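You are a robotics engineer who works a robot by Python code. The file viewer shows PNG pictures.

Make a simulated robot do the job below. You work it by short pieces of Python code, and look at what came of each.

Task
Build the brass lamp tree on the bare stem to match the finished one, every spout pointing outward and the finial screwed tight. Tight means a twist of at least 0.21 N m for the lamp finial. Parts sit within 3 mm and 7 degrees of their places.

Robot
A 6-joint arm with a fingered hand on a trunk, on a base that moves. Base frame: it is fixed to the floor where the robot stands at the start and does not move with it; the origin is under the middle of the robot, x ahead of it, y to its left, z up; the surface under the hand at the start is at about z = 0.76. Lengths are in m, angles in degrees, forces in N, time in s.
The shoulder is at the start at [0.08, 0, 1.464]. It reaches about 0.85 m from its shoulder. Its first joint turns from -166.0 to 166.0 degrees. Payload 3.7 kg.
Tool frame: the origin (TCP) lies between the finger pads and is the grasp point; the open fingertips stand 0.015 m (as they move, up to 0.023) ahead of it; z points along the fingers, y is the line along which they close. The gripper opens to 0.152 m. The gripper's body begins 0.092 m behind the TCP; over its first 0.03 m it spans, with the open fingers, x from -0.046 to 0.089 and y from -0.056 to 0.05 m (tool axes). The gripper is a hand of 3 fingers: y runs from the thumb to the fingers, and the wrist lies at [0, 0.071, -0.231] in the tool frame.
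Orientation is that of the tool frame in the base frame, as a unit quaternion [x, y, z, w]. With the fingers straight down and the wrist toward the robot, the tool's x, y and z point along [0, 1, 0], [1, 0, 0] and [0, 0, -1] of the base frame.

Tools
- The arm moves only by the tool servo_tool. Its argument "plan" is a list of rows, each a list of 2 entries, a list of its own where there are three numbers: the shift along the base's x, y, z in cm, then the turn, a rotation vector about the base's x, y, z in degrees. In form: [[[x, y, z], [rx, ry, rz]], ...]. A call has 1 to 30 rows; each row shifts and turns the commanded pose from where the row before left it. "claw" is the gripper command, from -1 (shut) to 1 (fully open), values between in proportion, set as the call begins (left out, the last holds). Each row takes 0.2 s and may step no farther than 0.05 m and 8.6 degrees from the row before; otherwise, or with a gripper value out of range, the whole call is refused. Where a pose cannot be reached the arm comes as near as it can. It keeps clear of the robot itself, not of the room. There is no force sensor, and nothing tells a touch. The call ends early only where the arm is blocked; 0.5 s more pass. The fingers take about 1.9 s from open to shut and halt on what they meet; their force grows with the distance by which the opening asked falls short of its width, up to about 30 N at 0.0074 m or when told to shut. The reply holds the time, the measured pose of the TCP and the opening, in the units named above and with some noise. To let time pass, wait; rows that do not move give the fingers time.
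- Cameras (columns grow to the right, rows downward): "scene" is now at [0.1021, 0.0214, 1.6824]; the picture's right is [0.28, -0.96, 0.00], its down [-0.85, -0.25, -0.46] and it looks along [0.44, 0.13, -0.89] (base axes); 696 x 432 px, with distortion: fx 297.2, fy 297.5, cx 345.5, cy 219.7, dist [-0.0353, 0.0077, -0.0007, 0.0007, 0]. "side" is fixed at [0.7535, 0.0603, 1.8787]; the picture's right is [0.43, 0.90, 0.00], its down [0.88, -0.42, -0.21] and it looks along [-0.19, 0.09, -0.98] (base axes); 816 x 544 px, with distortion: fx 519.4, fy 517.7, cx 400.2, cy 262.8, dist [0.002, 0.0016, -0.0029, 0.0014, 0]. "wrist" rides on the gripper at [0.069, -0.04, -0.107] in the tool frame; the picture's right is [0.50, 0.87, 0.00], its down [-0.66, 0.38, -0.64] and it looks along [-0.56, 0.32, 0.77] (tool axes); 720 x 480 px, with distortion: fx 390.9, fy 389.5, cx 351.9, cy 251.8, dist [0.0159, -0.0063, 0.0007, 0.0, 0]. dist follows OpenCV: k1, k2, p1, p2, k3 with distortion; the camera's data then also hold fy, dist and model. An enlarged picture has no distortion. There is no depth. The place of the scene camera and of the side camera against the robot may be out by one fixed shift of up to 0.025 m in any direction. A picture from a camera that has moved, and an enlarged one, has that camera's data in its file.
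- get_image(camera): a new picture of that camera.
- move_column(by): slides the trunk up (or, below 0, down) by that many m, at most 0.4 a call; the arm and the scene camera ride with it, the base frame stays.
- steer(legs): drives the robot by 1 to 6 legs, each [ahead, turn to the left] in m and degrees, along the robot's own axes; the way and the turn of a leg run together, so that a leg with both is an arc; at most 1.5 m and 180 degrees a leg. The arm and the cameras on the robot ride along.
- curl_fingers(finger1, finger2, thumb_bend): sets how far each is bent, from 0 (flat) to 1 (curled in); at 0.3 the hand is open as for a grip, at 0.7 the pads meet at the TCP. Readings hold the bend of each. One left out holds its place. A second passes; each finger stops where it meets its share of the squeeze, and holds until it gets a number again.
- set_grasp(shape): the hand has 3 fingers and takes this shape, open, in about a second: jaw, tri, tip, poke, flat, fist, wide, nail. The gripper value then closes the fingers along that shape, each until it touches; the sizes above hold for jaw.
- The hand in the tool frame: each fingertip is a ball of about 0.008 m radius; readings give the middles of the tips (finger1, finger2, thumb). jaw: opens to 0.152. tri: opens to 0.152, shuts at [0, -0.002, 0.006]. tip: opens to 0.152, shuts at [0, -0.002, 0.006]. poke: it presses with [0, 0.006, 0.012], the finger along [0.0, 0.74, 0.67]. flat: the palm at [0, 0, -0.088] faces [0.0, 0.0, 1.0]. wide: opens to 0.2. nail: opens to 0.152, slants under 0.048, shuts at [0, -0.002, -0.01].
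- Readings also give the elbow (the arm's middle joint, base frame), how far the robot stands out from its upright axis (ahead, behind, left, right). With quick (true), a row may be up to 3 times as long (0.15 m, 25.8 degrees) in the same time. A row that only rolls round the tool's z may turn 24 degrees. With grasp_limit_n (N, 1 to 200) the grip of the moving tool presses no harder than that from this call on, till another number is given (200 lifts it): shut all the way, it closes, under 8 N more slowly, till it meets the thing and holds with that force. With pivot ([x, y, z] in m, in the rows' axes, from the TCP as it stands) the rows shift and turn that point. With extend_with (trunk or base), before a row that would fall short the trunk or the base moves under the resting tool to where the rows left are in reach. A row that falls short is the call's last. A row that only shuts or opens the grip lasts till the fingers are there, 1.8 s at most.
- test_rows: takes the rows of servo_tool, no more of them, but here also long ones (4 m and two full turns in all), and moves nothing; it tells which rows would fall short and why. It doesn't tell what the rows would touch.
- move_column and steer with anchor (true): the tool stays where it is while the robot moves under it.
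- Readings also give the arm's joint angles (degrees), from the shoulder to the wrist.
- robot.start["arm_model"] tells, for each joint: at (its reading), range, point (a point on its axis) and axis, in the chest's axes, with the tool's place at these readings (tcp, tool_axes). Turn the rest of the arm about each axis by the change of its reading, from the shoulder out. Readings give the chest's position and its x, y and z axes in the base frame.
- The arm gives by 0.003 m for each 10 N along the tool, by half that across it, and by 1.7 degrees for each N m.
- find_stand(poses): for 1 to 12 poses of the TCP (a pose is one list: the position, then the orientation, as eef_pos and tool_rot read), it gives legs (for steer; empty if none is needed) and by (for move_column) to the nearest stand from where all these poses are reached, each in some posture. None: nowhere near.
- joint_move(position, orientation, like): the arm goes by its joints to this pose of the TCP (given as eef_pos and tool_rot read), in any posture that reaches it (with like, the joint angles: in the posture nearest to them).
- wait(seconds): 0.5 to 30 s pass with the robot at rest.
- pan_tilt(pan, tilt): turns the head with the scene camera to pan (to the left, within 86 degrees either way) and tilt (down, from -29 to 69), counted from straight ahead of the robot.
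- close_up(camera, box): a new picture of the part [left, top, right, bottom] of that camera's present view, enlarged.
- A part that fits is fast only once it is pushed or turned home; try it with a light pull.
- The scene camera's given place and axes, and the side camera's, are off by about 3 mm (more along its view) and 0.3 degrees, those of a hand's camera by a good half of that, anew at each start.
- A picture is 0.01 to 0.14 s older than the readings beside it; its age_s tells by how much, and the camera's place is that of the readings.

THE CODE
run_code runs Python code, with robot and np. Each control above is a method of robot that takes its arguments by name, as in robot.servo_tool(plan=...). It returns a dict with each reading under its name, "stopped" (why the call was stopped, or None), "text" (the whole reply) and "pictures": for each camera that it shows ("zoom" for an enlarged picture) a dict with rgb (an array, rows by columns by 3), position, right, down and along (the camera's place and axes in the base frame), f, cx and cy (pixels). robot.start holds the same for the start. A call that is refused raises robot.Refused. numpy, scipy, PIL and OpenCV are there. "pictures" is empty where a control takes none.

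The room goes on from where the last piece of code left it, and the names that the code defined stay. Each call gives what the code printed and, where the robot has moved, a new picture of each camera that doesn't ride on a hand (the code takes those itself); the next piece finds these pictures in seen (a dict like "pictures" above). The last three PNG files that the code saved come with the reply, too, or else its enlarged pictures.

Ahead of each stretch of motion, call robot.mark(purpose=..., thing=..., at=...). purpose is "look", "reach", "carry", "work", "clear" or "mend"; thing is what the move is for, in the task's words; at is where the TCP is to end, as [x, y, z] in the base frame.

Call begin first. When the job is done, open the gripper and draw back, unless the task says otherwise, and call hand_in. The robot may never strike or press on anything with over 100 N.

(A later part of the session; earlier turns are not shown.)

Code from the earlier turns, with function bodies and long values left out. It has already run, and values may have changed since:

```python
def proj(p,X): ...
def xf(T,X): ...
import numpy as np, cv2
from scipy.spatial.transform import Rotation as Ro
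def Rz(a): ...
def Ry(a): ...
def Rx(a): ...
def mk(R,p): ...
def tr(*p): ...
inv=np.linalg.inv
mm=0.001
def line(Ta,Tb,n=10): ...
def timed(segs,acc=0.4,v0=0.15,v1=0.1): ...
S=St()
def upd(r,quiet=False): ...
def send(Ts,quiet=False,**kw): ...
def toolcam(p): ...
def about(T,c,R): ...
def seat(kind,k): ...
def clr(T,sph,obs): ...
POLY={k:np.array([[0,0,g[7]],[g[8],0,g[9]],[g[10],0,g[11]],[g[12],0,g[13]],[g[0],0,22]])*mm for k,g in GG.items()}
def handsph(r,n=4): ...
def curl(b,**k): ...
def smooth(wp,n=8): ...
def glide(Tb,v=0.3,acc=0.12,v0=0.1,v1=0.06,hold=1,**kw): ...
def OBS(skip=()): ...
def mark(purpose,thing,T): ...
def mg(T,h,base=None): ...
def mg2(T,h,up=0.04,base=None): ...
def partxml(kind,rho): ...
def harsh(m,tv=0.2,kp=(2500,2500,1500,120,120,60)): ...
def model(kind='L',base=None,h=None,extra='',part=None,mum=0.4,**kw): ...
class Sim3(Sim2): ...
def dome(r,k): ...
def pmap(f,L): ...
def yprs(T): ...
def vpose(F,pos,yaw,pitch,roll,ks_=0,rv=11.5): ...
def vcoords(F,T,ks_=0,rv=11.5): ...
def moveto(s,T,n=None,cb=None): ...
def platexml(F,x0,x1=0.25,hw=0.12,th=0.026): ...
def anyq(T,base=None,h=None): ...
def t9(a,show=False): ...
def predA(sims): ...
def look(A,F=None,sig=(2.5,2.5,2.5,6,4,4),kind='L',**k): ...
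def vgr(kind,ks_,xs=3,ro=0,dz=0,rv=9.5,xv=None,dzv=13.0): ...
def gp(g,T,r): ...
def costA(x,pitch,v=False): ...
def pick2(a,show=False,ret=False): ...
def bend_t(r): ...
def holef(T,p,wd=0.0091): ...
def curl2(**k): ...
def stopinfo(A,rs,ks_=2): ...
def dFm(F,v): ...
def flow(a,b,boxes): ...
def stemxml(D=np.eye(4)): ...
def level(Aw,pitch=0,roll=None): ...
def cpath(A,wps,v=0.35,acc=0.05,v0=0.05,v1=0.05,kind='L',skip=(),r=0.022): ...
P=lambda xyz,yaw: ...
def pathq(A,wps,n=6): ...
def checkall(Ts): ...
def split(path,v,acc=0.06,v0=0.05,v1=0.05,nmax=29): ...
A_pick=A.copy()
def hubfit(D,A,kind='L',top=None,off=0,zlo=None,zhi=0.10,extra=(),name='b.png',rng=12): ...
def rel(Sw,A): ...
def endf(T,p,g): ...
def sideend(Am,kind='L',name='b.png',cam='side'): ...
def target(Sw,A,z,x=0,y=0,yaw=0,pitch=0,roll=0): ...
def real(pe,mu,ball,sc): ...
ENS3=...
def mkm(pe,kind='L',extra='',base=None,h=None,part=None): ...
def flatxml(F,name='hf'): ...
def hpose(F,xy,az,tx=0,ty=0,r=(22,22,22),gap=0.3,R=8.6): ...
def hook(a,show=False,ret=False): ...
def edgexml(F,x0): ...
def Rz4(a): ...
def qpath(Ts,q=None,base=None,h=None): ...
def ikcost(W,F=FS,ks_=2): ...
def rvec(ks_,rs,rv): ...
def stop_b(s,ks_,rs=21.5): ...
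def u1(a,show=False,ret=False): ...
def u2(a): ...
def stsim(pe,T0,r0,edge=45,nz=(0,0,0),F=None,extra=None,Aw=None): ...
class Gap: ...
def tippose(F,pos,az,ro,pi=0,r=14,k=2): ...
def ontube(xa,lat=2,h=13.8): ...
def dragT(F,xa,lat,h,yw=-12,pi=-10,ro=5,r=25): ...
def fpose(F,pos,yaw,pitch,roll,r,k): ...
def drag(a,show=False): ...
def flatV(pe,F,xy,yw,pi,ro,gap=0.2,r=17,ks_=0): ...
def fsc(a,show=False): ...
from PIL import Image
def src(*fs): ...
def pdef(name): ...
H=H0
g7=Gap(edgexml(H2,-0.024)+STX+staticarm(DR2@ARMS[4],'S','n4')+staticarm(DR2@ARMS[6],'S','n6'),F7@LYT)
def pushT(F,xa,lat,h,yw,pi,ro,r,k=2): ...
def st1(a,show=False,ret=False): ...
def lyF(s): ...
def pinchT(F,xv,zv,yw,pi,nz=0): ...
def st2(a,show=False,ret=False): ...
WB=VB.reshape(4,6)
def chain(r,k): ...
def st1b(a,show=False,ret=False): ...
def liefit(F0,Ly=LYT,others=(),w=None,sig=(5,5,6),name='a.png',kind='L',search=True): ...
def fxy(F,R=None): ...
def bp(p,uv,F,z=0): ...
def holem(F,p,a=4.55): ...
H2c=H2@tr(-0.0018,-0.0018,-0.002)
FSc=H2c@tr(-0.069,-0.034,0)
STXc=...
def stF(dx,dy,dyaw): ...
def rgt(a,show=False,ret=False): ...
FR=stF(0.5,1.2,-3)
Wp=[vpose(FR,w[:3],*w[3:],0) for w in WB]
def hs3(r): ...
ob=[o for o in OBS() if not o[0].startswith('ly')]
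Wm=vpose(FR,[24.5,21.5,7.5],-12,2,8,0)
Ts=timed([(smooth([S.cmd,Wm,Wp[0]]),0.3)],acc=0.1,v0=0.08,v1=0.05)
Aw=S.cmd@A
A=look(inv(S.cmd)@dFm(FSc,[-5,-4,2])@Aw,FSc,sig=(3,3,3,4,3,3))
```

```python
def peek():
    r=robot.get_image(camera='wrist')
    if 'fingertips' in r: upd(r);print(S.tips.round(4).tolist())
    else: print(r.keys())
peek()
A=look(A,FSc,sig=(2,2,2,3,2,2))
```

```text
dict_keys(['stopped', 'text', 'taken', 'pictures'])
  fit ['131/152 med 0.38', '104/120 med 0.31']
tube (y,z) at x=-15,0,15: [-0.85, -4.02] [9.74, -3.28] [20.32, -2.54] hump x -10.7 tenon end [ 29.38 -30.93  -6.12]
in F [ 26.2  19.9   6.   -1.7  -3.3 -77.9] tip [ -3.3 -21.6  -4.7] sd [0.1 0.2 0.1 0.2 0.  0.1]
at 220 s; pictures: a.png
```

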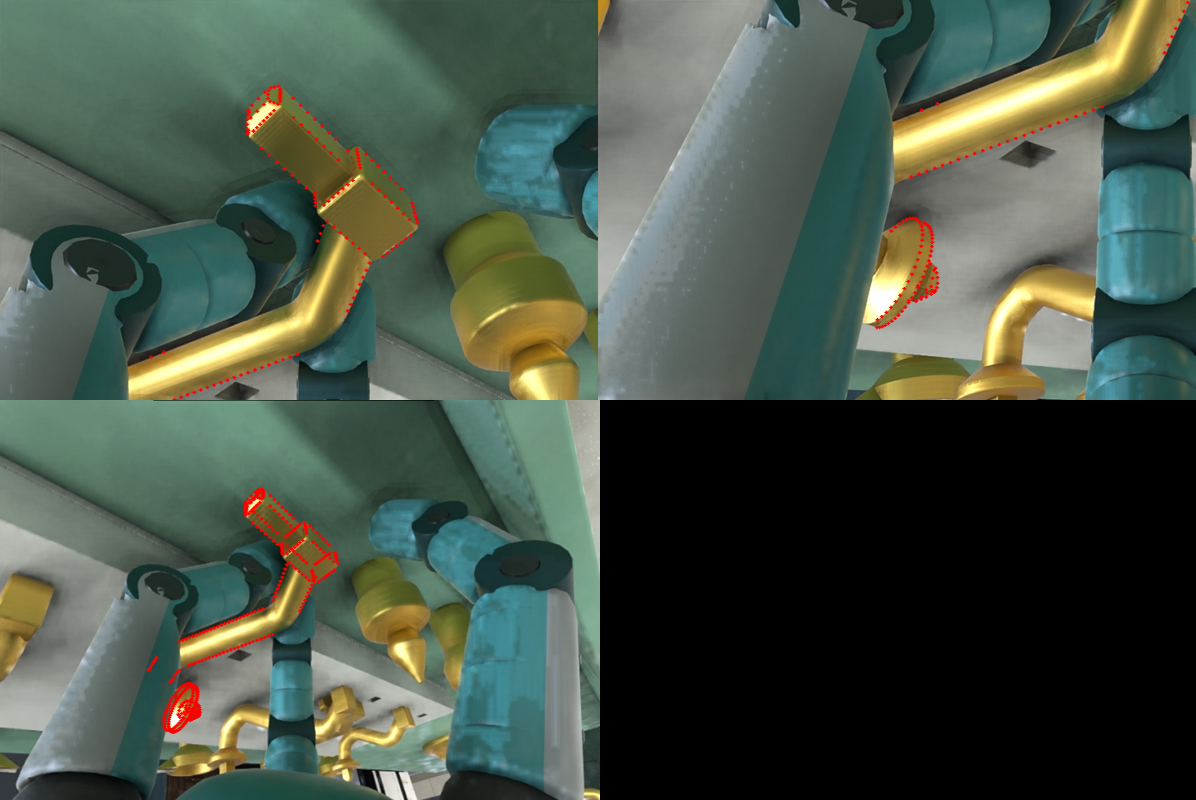

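```python
SO=[rgt((ENS3[i],(0.5,1.2,-3),0),ret=True) for i in()]
def simpath(i,Ts,r0,Aw,num,lim=10,t0=0.3):
    pe=ENS3[i];m=mkm(pe,extra=edgexml(H2c,-0.024)+STXc);s=Sim3(m,anyq(S.cmd),r0,Aw=Aw).setup(pe[1]['cfg']);s.Tc=S.cmd;s.F=FSc;s.curl(num,t0,lim);out=[]
    for T in Ts: moveto(s,T,4);out.append(s.A())
    return out
def medA(As): return mk(Ro.from_matrix([a[:3,:3] for a in As]).mean().as_matrix(),np.median([a[:3,3] for a in As],0))
Wh=line(Wp[0],Wp[1],2)[1];Aw=S.cmd@A
R_=pmap(lambda i:simpath(i,[Wh,Wp[1]],[44,15,9],tr(0,0,0.001)@Aw,[44,8,8]),range(6))
for k,T in enumerate([Wh,Wp[1]]): print([yprs(inv(FSc)@T@r[k]).round(0).tolist() for r in R_])
mark('mend','long arm',Wp[3])
glide(Wh,v=0.3,acc=0.1,v0=0.06,v1=0.08,hold=1);print(S.tips.round(4).tolist())
A=look(medA([r[0] for r in R_]),FSc,sig=(3,3,3,8,4,4))
```

```text
[[24.0, 20.0, 23.0, -6.0, 8.0, -68.0], [24.0, 20.0, 22.0, -5.0, 8.0, -68.0], [24.0, 20.0, 23.0, -7.0, 8.0, -68.0], [25.0, 20.0, 20.0, -8.0, 5.0, -86.0], [22.0, 20.0, 22.0, -4.0, 7.0, -67.0], [23.0, 20.0, 22.0, -5.0, 8.0, -68.0]]
[[28.0, 24.0, 38.0, -15.0, 19.0, -62.0], [26.0, 24.0, 37.0, -14.0, 18.0, -63.0], [27.0, 24.0, 38.0, -17.0, 19.0, -62.0], [28.0, 23.0, 36.0, -25.0, 15.0, -43.0], [25.0, 24.0, 37.0, -13.0, 18.0, -61.0], [27.0, 24.0, 37.0, -14.0, 19.0, -62.0]]
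t=222.2 stop: None pos [0.7785, 0.0273, 0.7991] q [75.0, 20.2, 49.7, 34.2, -93.1, 53.0] h 1.4596 w 0.0337 bend [0.51, 0.7, 0.7] r [44.7, 7.7, 8.1] z [5.9, 7.0, 5.9]
   meas-cmd mm [ 0.8  0.  -0.2] deg [-0.31 -0.09 -0.04]
[[0.0386, 0.0226, 0.0059], [-0.0063, 0.0044, 0.007], [0.0003, -0.0081, 0.0059]]
  fit ['147/156 med 0.50', '116/143 med 0.35']
tube (y,z) at x=-15,0,15: [-5.48, -4.35] [2.83, -9.52] [11.13, -14.68] hump x -4.2 tenon end [ 34.62 -29.33   9.62]
in F [ 22.9  20.8  22.5  -5.9   8.3 -60.9] tip [-12.3 -13.8   5.8] sd [0.1 0.1 0.  0.2 0.  0.1]
at 222 s; pictures: scene, side, a.png
```

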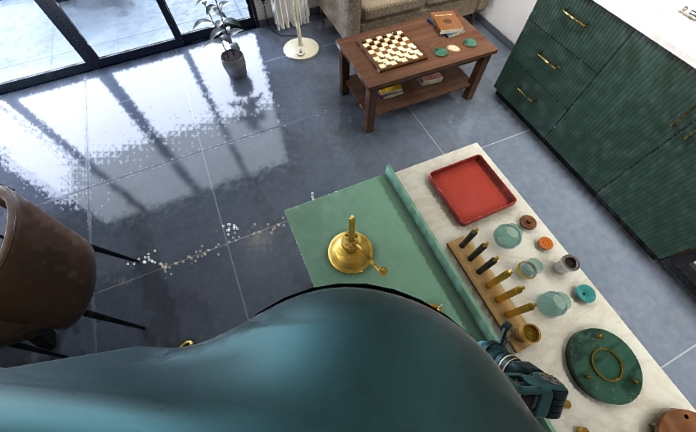

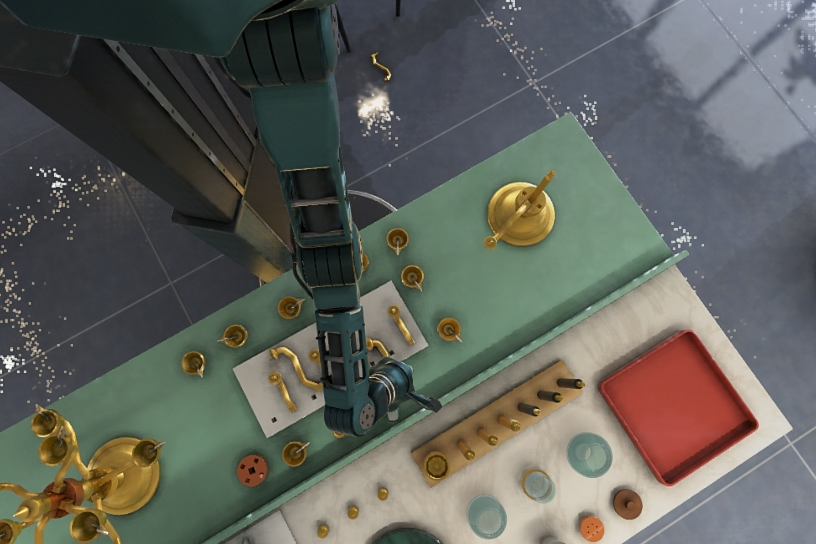

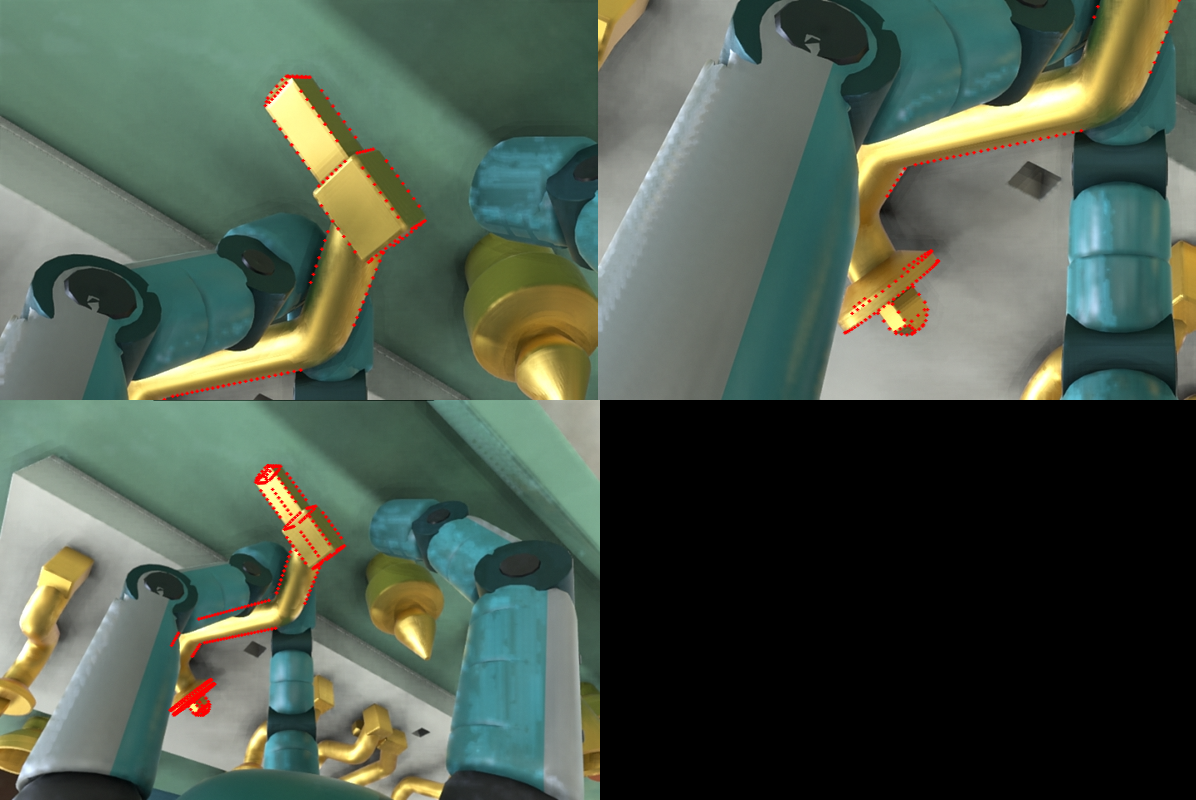

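```python
Aw=S.cmd@A
R_=pmap(lambda i:simpath(i,[Wp[1],line(Wp[1],Wp[2],2)[1],Wp[2],Wp[3]],[44,9,9],tr(0,0,0.001)@Aw,[44,8,8]),range(6))
for k,T in enumerate([Wp[1],line(Wp[1],Wp[2],2)[1],Wp[2],Wp[3]]): print([yprs(inv(FSc)@T@r[k]).round(0).tolist() for r in R_])
Ts=timed([(line(S.cmd,Wp[1]),0.3),(line(Wp[1],Wp[2]),0.45)],acc=0.1,v0=0.08,v1=0.08);print(len(Ts))
send(Ts+[Ts[-1]]);print(S.tips.round(4).tolist())
A=look(medA([r[2] for r in R_]),FSc,sig=(3,3,3,12,5,5))
```

```text
[[25.0, 24.0, 35.0, -19.0, 16.0, -57.0], [25.0, 24.0, 36.0, -16.0, 16.0, -57.0], [25.0, 24.0, 37.0, -18.0, 17.0, -55.0], [25.0, 24.0, 35.0, -19.0, 16.0, -56.0], [25.0, 24.0, 36.0, -16.0, 16.0, -56.0], [25.0, 23.0, 35.0, -19.0, 16.0, -58.0]]
[[30.0, 27.0, 35.0, -19.0, 17.0, -52.0], [30.0, 26.0, 35.0, -21.0, 15.0, -39.0], [30.0, 27.0, 36.0, -20.0, 17.0, -47.0], [30.0, 27.0, 35.0, -18.0, 17.0, -54.0], [31.0, 26.0, 35.0, -23.0, 14.0, -31.0], [30.0, 26.0, 35.0, -20.0, 17.0, -51.0]]
[[32.0, 28.0, 39.0, -3.0, 17.0, -32.0], [34.0, 31.0, 39.0, -13.0, 19.0, -48.0], [34.0, 30.0, 40.0, -10.0, 19.0, -41.0], [32.0, 28.0, 38.0, -0.0, 16.0, -29.0], [36.0, 32.0, 39.0, -18.0, 20.0, -54.0], [33.0, 29.0, 39.0, -7.0, 19.0, -44.0]]
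[[38.0, 9.0, 37.0, 2.0, 14.0, 6.0], [37.0, 10.0, 36.0, -8.0, 14.0, 2.0], [38.0, 11.0, 37.0, -6.0, 14.0, 2.0], [38.0, 9.0, 37.0, 3.0, 14.0, 7.0], [38.0, 10.0, 37.0, -12.0, 14.0, -2.0], [37.0, 10.0, 37.0, -3.0, 14.0, 2.0]]
27
t=228.1 stop: None pos [0.7682, 0.0218, 0.8196] q [89.6, -1.9, 75.6, 36.6, -87.8, -6.0] h 1.4596 w 0.034 bend [0.51, 0.69, 0.7] r [44.7, 9.2, 8.8] z [5.9, 6.9, 7.2]
   meas-cmd mm [ 0.5  0.4 -0.1] deg [-0.28  0.01 -0.03]
[[0.0386, 0.0226, 0.0059], [-0.0082, 0.0042, 0.0069], [-0.0001, -0.0088, 0.0072]]
  fit ['127/134 med 0.40', '55/61 med 0.20']
tube (y,z) at x=-15,0,15: [-17.81, -9.49] [7.44, -6.95] [32.7, -4.41] hump x -2.0 tenon end [18.03  3.13 40.73]
in F [ 33.4  29.8  40.4 -14.8  19.1 -38. ] tip [-10.5  13.7  17.5] sd [0.  0.1 0.1 0.2 0.1 0.1]
at 228 s; pictures: scene, side, a.png
```

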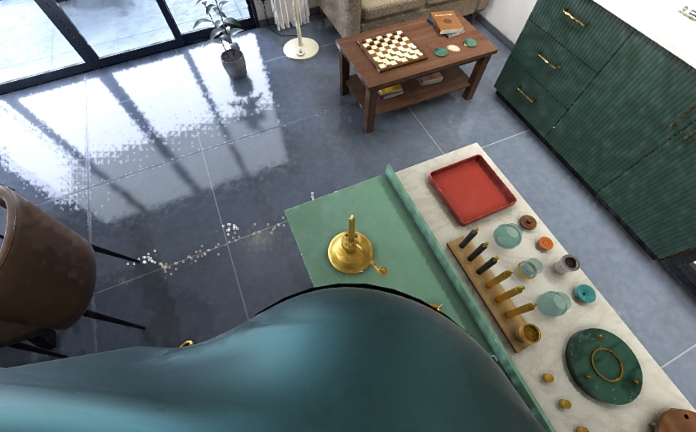

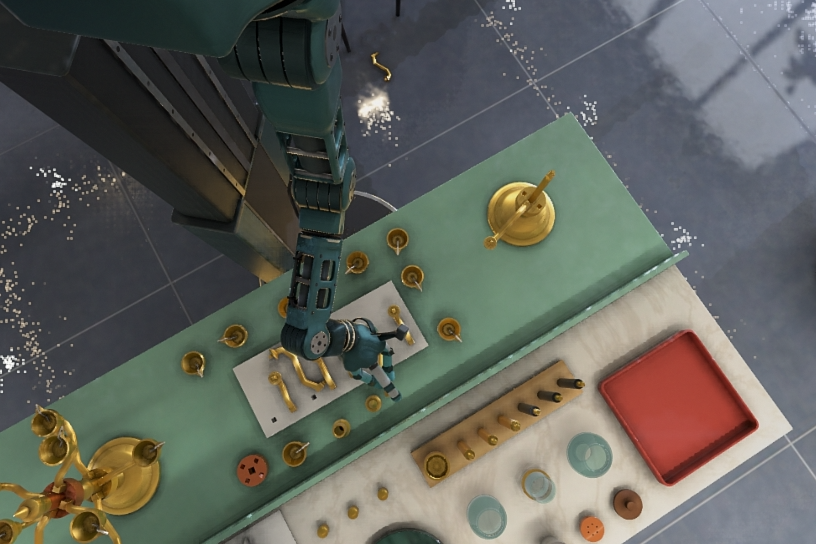

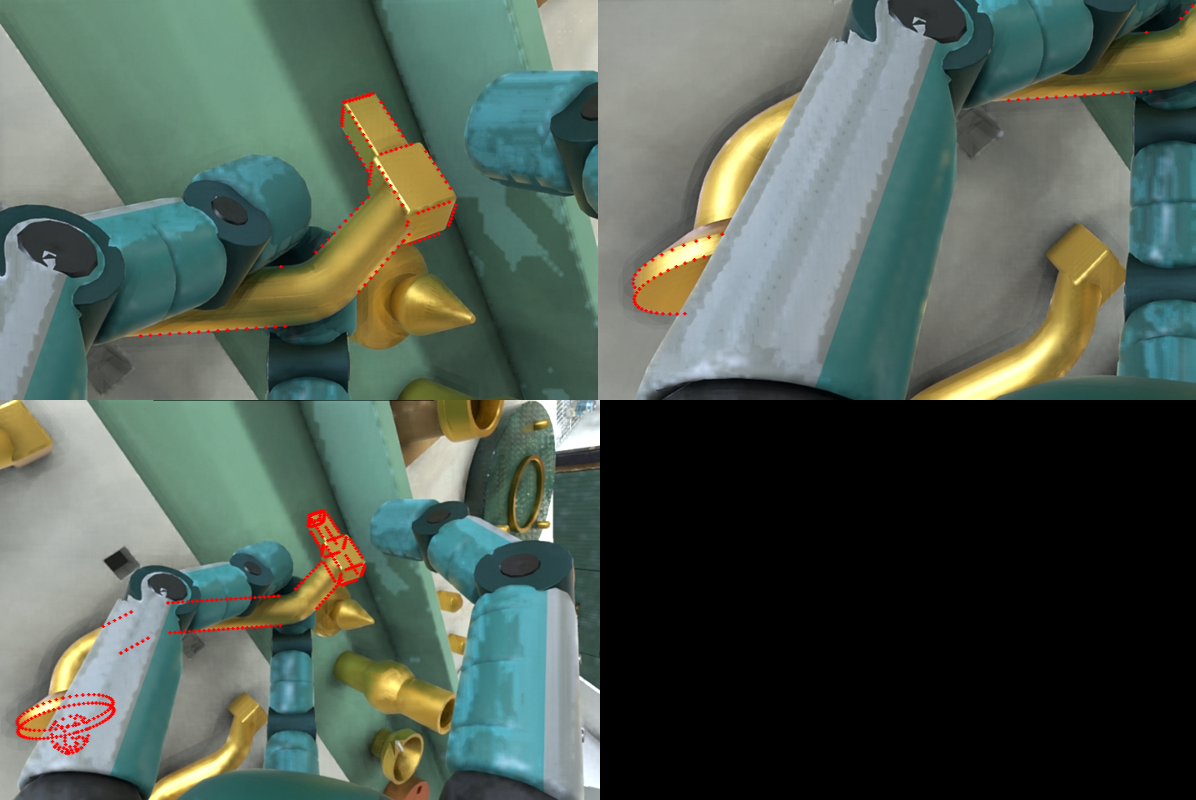

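```python
Aw=S.cmd@A
R_=pmap(lambda i:simpath(i,[line(Wp[2],Wp[3],2)[1],Wp[3]],[44,9.5,9.5],tr(0,0,0.001)@Aw,[44,8,8]),range(12))
for k,T in enumerate([line(Wp[2],Wp[3],2)[1],Wp[3]]): print([yprs(inv(FSc)@T@r[k]).round(0).tolist() for r in R_])
rl=np.array([yprs(inv(FSc)@Wp[3]@r[1])[5] for r in R_])
if (np.abs(rl)<20).sum()>=10:
    glide(Wp[3],v=0.35,acc=0.1,v0=0.08,v1=0.06,hold=2);print(S.tips.round(4).tolist())
    A=look(medA([r[1] for r,x in zip(R_,rl) if abs(x)<20]),FSc,sig=(3,3,3,12,5,5));stopinfo(A,(26,23,20),0)
```

```text
[[36.0, 19.0, 40.0, -13.0, 16.0, -2.0], [35.0, 19.0, 39.0, -12.0, 16.0, -6.0], [35.0, 18.0, 40.0, -12.0, 16.0, 4.0], [36.0, 19.0, 39.0, -14.0, 16.0, -2.0], [34.0, 20.0, 39.0, -12.0, 16.0, -7.0], [35.0, 18.0, 39.0, -12.0, 16.0, -2.0], [36.0, 18.0, 40.0, -13.0, 16.0, 3.0], [34.0, 19.0, 40.0, -12.0, 16.0, -2.0], [36.0, 19.0, 40.0, -12.0, 16.0, -2.0], [36.0, 18.0, 40.0, -13.0, 17.0, 6.0], [36.0, 19.0, 40.0, -12.0, 16.0, -6.0], [36.0, 18.0, 40.0, -13.0, 16.0, -2.0]]
[[38.0, 9.0, 37.0, -11.0, 14.0, 20.0], [36.0, 10.0, 36.0, -9.0, 14.0, 10.0], [37.0, 9.0, 37.0, -8.0, 14.0, 18.0], [38.0, 8.0, 37.0, -12.0, 14.0, 21.0], [36.0, 10.0, 36.0, -9.0, 14.0, 11.0], [37.0, 9.0, 36.0, -9.0, 14.0, 15.0], [38.0, 9.0, 37.0, -10.0, 14.0, 20.0], [36.0, 10.0, 36.0, -8.0, 14.0, 12.0], [38.0, 9.0, 37.0, -10.0, 14.0, 16.0], [38.0, 8.0, 37.0, -11.0, 15.0, 24.0], [37.0, 10.0, 37.0, -9.0, 14.0, 13.0], [38.0, 9.0, 36.0, -10.0, 14.0, 17.0]]
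at 228 s; pictures: none, as the robot has not moved
```

```python
def cand(Ts_,ids=range(6),r0=(44,9.5,9.5),num=(44,8,8),F=None,rs=22,ks_=0):
    F=FSc if F is None else F;R_=pmap(lambda i:simpath(i,Ts_,list(r0),tr(0,0,0.001)@S.cmd@A,list(num)),list(ids));As=[r[-1] for r in R_];Y=np.array([yprs(inv(F)@Ts_[-1]@a) for a in As])
    B=np.array([xf(inv(a),dome(rs,ks_))[0]*1000 for a in As]);print(np.median(Y,0).round(1),'roll sd %.1f'%Y[:,5].std(),'stop',np.median(B,0).round(1),B[:,1].std().round(1),'hand in arm',vcoords(Ts_[-1]@medA(As),Ts_[-1],ks_));return medA(As)
for c in[(31.5,17,22.5,-9,50,3),(31.5,17.5,21,-9,48,0),(31.5,16.5,21,-9,46,-5),(31.5,16,19,-9,44,0)]:
    T=vpose(FR,c[:3],*c[3:],0);print(c,mg(T,H),end=' ');cand([T])
print(vcoords(np.eye(4),inv(A_pick),2))
for k in range(4): print(k,[[mg2(seat('L',k)@vpose(np.eye(4),[29,0,11],0,p_,ro,0),H) for ro in(-15,0,15)] for p_ in(22,30,38)])
```

```text
(31.5, 17, 22.5, -9, 50, 3) 50 [ 34.2  17.4  37.9 -14.2  14.7   7.7] roll sd 3.5 stop [ 5.1 -2.2 25.5] 0.5 hand in arm [29.9 -2.2  8.1  3.3 35.7 -4.9]
(31.5, 17.5, 21, -9, 48, 0) 46 [ 34.   18.8  36.4 -15.2  13.4   5.6] roll sd 3.3 stop [ 5.  -2.3 25.2] 0.5 hand in arm [30.2 -2.5  8.2  3.5 34.9 -5.8]
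(31.5, 16.5, 21, -9, 46, -5) 40 [ 33.8  19.2  36.2 -15.6  13.1   3.3] roll sd 3.2 stop [ 4.8 -1.9 24.7] 0.5 hand in arm [30.5 -3.   8.6  2.6 33.  -8.3]
(31.5, 16, 19, -9, 44, 0) 43 [ 32.4  18.   34.6 -14.   11.8   4.2] roll sd 3.6 stop [ 5.5 -2.2 24.4] 0.4 hand in arm [31.2 -2.3  8.5  2.5 32.5 -4.3]
[24.3  5.3 12.6  1.7 25.8 17.8]
0 [[-99, -99, 11], [-99, -99, 4], [-99, -99, -99]]
1 [[30, 20, 12], [17, 16, -2], [-99, -99, -99]]
2 [[28, 38, 26], [19, 38, 31], [13, 38, 36]]
3 [[-18, -14, -5], [-16, -10, -1], [-13, -7, 2]]
at 228 s; pictures: none, as the robot has not moved
```

```python
T=vpose(FR,[31.5,17.5,21],-10,46,-5,0);Ap=cand([T])
glide(T,v=0.35,acc=0.1,v0=0.08,v1=0.06,hold=2);print(S.tips.round(4).tolist())
A=look(Ap,FSc,sig=(3,3,3,10,4,4));stopinfo(A,(26,23,20),0);print(vcoords(S.cmd@A,S.cmd,0))
```

```text
[ 33.8  20.2  36.2 -16.3  13.1   3.1] roll sd 3.2 stop [ 4.9 -1.8 24.7] 0.5 hand in arm [30.6 -2.9  8.7  2.4 33.  -8.3]
t=230.6 stop: None pos [0.7628, 0.0249, 0.8165] q [87.6, -8.7, 78.8, 46.9, -73.8, 7.0] h 1.4596 w 0.0345 bend [0.51, 0.7, 0.7] r [44.7, 7.8, 9.0] z [5.9, 7.5, 6.3]
   meas-cmd mm [-0.7 -1.5  0.4] deg [0.02 0.18 0.01]
[[0.0386, 0.0226, 0.0059], [-0.0069, 0.0036, 0.0075], [-0.0002, -0.009, 0.0063]]
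  fit ['41/103 med 0.61', '54/110 med 0.66']
tube (y,z) at x=-15,0,15: [-2.52, -2.54] [5.6, 0.02] [13.73, 2.57] hump x 0.8 tenon end [-7.32 36.92 41.26]
in F [ 31.4  25.   33.4 -25.6  21.6  27.9] tip [ 3.4 60.9  8.3] sd [0.2 0.1 1.  0.5 0.9 0.1]
stop dome in arm frame [(26, [4.7, -6.0, 30.7]), (23, [7.4, -6.4, 29.4]), (20, [10.2, -6.7, 28.2])] V tips [[32.8, -4.0, 14.3], [36.1, -14.5, 23.4]] stop tip [-9.9 -2.5 39. ]
[ 36.1  -9.9  17.   12.3  30.5 -36.6]
at 231 s; pictures: scene, side, a.png
```

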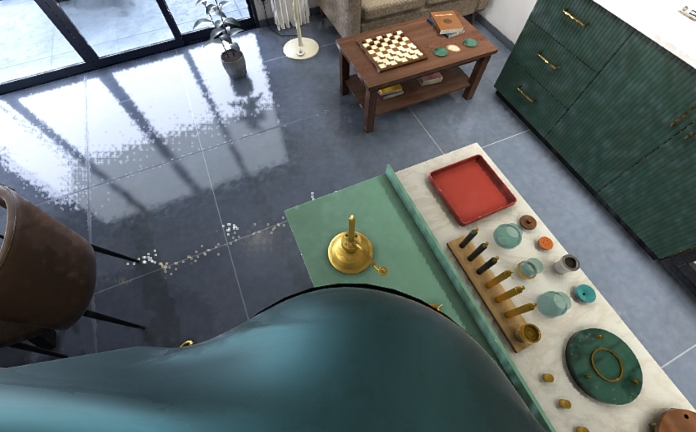

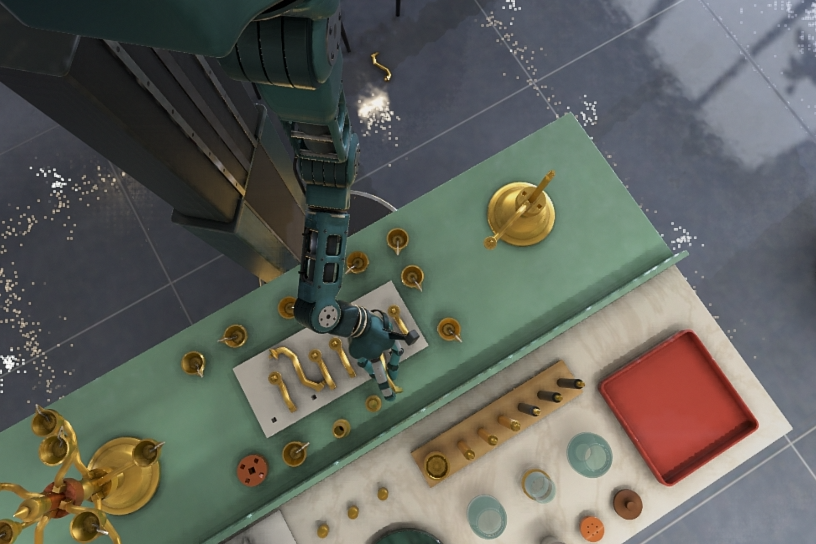

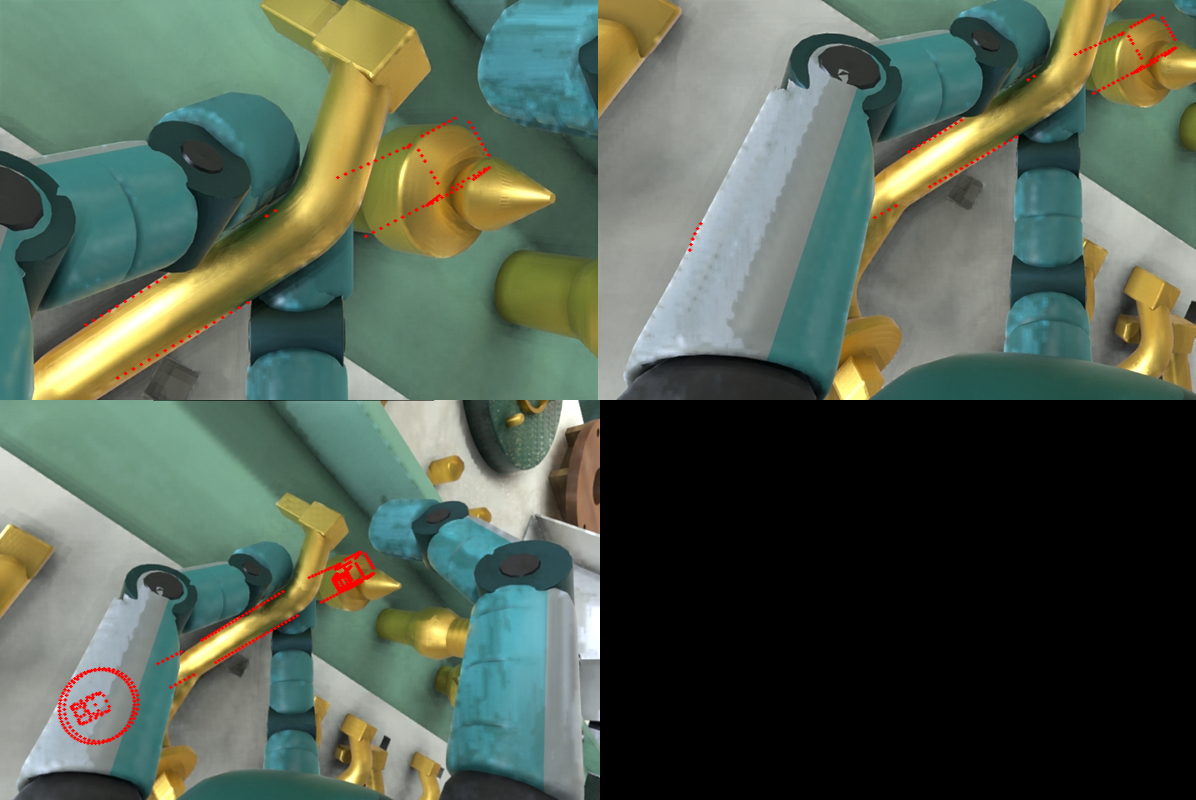

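```python
def fromypr(F,v): return F@mk(Rz(v[3])@Ry(v[4])@Rx(v[5]),np.array(v[:3])*mm)@tr(*-POLY['L'][1])
print(yprs(inv(FSc)@fromypr(FSc,[30,24,37,-12,17,-58])))
A=look(inv(S.cmd)@fromypr(FSc,[31,24,37,-8,17,-58]),FSc,sig=(3,3,3,8,5,6));stopinfo(A,(26,23,20),0)
```

```text
[ 30.  24.  37. -12.  17. -58.]
  fit ['62/138 med 0.82', '67/171 med 0.87']
tube (y,z) at x=-15,0,15: [-7.15, -4.4] [16.28, 13.08] [39.71, 30.57] hump x -4.0 tenon end [ 15.49 -14.45  50.01]
in F [ 28.3  31.1  25.6 -21.   -1.4 -59.5] tip [-11.4   6.3   2.9] sd [0.1 0.2 0.1 0.5 0.  0.4]
stop dome in arm frame [(26, [12.7, -23.3, 24.0]), (23, [14.7, -21.3, 23.0]), (20, [16.7, -19.3, 21.9])] V tips [[33.9, 0.9, 18.7], [37.1, -7.5, 7.6]] stop tip [  2.8 -35.3  31.2]
at 231 s; pictures: a.png
```

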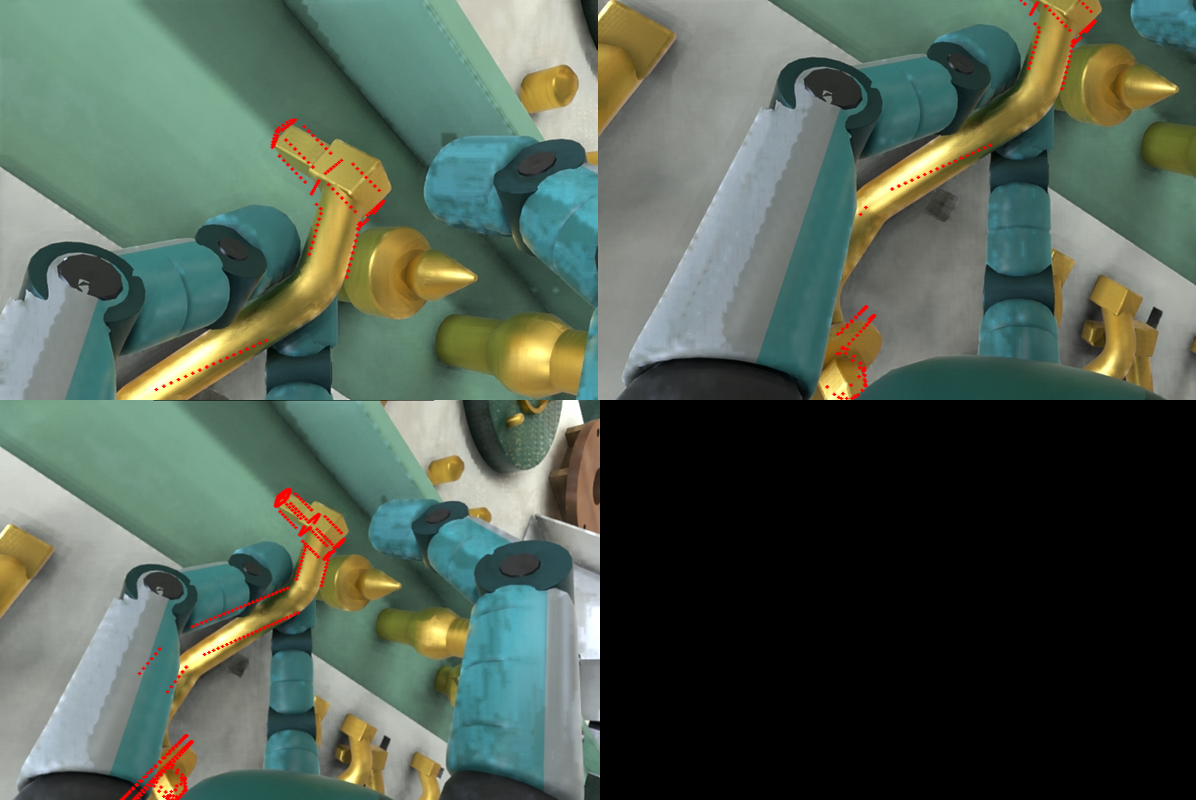

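```python
from scipy.optimize import least_squares
def pnp(A0,pts,uv,w=None,sig=(4,4,4,15,10,10),spx=3):
    wt=toolcam(w or S.w);c=xf(A0,POLY['L'][1])[0];po=lambda x:tr(x[:3]*mm)@about(A0,c,Ro.from_rotvec(x[3:],degrees=True).as_matrix())
    r=least_squares(lambda x:np.r_[((proj(wt,xf(po(x),np.array(pts)*mm))-uv)/spx).ravel(),x/sig],np.zeros(6));print('res',(r.fun[:2*len(pts)]*spx).round(0));return po(r.x)
Image.fromarray(S.w['rgb']).resize((1440,960)).save('w.png')
A=pnp(inv(S.cmd)@fromypr(FSc,[32,22,37,-8,17,-58]),[[0,0,-18],[0,0,8.5],[28.7,0,23.6],[82.7,0,5.6],[115,0,32]],np.array([[342,122],[388,147],[358,243],[212,345],[205,445.]]));print(yprs(inv(FSc)@S.cmd@A))
A=look(A,FSc,sig=(1.5,1.5,1.5,3,2,2))
```

```text
res [ -7.  -6.  -2.   8.   1.   4.  11. -18.  -3.   9.]
[ 37.9  21.4  39.4  -2.7  21.2 -33.8]
  fit ['146/156 med 0.44', '108/150 med 0.50']
tube (y,z) at x=-15,0,15: [-7.07, -8.67] [1.48, -4.23] [10.03, 0.21] hump x 3.7 tenon end [ 14.97 -12.84  44.95]
in F [ 32.1  21.5  36.9  -6.6  15.  -25.2] tip [-7.7  7.5  6.5] sd [0.  0.1 0.1 0.2 0.1 0.2]
at 231 s; pictures: w.png, a.png
```

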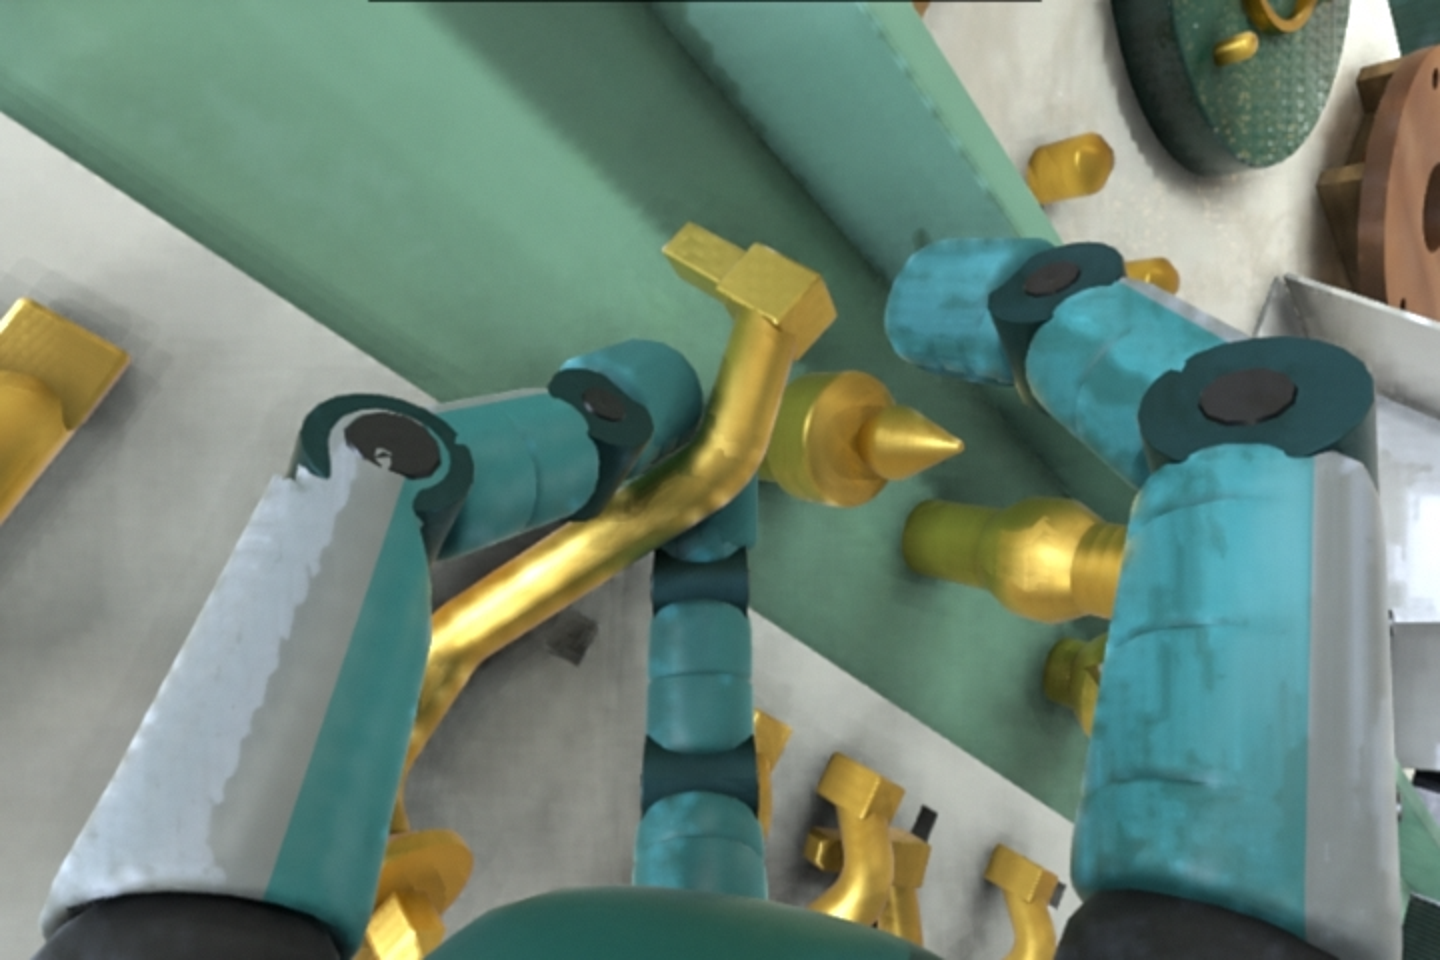

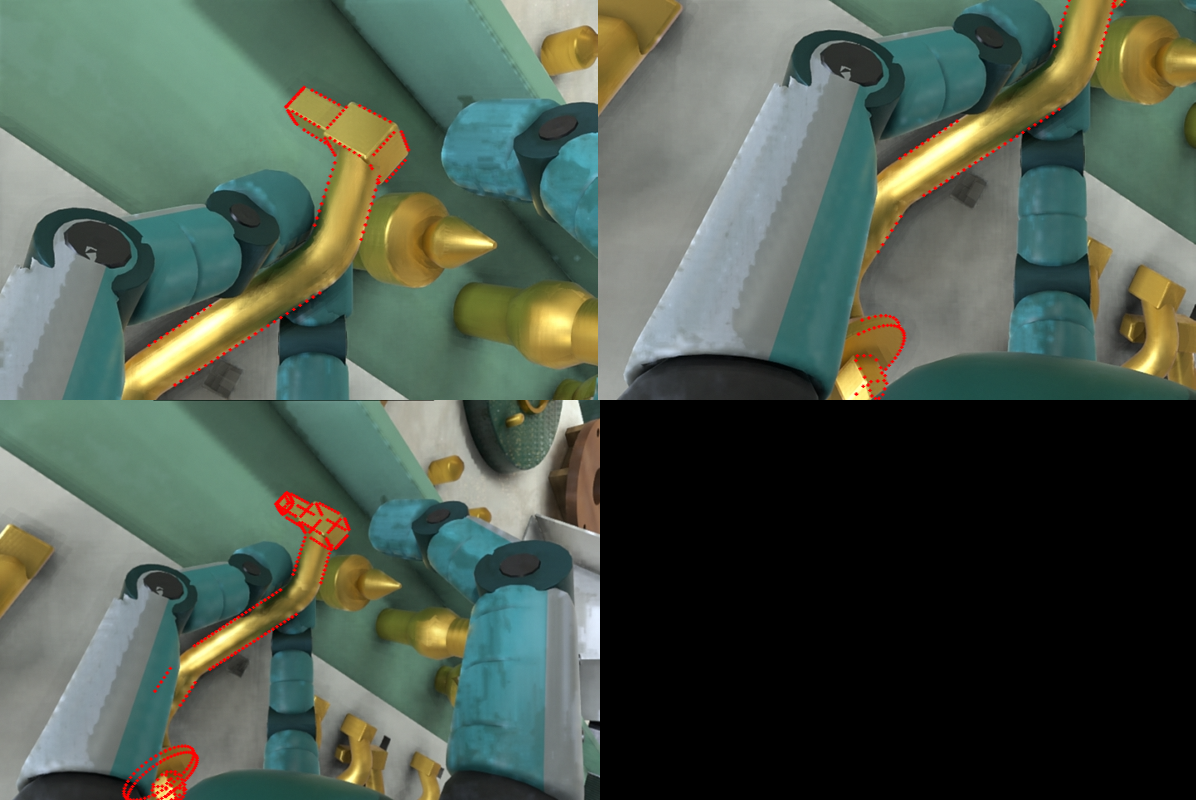

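```python
A_now=A.copy();T_now=S.cmd.copy()
for p in ENS3: print(p)
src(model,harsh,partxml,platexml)
```

```text
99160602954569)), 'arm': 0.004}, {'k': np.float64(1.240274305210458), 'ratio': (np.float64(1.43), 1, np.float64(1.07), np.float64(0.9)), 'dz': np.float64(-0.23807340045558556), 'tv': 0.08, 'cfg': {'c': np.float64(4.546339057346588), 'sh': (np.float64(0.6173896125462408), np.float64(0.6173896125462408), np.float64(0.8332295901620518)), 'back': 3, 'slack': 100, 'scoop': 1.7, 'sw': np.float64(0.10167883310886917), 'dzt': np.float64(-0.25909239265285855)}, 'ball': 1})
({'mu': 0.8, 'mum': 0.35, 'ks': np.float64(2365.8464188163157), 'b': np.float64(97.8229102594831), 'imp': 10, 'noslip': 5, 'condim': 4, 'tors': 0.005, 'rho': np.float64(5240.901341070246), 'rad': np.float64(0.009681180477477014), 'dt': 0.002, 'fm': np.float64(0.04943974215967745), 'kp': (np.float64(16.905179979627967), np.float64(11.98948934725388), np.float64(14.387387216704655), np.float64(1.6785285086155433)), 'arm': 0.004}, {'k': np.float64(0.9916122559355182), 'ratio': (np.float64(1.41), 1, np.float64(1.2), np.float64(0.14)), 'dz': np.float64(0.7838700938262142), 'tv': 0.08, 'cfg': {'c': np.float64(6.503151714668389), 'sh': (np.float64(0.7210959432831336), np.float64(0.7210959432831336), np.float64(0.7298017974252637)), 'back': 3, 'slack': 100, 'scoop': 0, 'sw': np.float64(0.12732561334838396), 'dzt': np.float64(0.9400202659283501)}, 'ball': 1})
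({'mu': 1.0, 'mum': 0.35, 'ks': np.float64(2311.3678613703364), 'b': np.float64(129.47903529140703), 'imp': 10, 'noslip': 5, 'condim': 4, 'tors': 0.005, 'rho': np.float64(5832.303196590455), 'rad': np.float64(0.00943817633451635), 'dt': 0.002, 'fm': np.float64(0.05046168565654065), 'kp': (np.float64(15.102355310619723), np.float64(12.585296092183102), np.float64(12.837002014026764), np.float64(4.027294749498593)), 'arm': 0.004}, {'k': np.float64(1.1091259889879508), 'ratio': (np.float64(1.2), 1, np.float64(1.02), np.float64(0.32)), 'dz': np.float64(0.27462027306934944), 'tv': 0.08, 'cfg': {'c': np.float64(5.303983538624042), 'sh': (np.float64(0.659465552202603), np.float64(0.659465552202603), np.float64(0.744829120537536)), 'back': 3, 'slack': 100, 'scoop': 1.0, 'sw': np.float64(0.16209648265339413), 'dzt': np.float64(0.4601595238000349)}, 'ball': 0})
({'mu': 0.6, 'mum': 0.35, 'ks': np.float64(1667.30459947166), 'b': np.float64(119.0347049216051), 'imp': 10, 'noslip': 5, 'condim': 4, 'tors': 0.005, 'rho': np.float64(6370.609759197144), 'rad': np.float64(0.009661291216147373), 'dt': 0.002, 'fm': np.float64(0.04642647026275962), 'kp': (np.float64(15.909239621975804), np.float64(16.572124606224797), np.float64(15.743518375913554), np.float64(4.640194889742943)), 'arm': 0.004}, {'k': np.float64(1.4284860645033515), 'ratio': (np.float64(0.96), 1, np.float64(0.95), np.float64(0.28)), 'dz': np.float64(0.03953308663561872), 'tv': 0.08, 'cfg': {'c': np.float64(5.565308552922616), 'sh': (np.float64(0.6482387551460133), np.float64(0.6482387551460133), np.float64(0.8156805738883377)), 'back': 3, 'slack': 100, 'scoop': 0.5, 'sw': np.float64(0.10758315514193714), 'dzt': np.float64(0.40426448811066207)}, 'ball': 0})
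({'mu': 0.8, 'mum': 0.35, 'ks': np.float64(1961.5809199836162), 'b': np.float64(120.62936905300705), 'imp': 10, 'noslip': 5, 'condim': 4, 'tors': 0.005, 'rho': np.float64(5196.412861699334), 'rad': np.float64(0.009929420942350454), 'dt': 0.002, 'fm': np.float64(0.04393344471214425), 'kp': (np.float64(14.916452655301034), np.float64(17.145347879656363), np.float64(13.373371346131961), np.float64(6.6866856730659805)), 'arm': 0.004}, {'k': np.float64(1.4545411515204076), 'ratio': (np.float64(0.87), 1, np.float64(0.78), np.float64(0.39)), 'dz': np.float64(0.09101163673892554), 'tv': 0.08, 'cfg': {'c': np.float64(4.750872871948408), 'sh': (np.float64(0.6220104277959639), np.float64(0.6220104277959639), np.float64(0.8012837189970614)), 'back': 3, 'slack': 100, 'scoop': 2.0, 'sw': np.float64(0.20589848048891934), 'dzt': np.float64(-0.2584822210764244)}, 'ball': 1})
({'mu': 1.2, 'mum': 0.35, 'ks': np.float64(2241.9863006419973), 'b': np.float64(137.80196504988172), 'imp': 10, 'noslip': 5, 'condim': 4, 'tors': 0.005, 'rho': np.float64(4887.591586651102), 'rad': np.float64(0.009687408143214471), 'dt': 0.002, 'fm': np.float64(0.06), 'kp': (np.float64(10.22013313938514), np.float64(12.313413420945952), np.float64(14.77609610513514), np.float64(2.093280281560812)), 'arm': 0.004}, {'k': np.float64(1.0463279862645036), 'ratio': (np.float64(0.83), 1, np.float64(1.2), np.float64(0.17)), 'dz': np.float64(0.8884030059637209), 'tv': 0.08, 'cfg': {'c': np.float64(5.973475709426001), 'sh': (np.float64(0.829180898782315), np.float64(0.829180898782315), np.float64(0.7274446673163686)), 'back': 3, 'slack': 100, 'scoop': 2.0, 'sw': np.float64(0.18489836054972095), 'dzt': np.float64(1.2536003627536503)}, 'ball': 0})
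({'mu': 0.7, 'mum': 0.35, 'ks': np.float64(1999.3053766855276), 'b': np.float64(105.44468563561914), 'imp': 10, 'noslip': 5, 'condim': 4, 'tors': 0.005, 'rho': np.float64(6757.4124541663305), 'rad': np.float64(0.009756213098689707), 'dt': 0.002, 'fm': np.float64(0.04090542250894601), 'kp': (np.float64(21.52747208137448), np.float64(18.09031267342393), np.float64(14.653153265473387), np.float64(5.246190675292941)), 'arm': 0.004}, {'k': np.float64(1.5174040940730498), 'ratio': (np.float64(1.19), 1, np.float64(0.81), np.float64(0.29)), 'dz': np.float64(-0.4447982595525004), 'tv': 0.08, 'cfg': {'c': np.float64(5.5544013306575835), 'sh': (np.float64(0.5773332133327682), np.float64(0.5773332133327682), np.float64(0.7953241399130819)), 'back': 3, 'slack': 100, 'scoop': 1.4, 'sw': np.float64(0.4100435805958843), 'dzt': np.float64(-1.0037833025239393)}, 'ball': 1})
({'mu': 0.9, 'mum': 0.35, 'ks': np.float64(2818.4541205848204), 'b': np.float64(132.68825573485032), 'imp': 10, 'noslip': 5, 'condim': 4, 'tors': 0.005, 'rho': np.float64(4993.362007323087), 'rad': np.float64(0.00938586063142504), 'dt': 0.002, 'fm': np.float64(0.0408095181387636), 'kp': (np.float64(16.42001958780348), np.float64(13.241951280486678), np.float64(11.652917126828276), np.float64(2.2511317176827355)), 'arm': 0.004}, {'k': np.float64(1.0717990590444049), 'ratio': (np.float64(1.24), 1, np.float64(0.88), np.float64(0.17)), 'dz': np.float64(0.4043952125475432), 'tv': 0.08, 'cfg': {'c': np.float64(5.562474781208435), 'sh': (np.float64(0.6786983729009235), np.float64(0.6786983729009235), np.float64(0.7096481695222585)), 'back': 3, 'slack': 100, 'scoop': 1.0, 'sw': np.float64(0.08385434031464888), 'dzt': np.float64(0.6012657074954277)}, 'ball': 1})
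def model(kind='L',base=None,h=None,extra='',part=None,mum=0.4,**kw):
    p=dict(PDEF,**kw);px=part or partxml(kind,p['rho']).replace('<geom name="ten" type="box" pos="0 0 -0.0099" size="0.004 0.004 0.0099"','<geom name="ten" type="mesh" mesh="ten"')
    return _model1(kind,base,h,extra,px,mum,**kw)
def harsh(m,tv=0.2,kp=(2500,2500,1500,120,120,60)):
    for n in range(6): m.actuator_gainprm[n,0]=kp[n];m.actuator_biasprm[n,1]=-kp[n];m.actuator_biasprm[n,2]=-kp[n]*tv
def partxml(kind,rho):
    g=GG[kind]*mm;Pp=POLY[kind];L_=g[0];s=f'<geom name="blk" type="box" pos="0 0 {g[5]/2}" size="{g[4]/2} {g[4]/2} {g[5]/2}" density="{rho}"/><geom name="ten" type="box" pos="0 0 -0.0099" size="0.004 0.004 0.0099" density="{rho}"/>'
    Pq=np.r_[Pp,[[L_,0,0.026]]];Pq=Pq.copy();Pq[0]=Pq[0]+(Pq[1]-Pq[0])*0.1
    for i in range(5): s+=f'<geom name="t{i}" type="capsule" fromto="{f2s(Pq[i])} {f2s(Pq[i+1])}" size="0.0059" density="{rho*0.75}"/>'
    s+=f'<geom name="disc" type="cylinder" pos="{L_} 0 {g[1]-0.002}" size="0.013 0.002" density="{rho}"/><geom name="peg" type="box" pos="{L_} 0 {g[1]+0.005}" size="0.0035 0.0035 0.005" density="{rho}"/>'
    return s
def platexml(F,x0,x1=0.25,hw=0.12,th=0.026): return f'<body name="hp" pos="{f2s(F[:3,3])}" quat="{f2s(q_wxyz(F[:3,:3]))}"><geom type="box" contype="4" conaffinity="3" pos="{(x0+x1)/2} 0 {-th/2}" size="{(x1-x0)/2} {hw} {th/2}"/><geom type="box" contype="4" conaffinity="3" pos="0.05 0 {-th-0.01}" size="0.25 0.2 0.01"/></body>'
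at 231 s; pictures: none, as the robot has not moved
```

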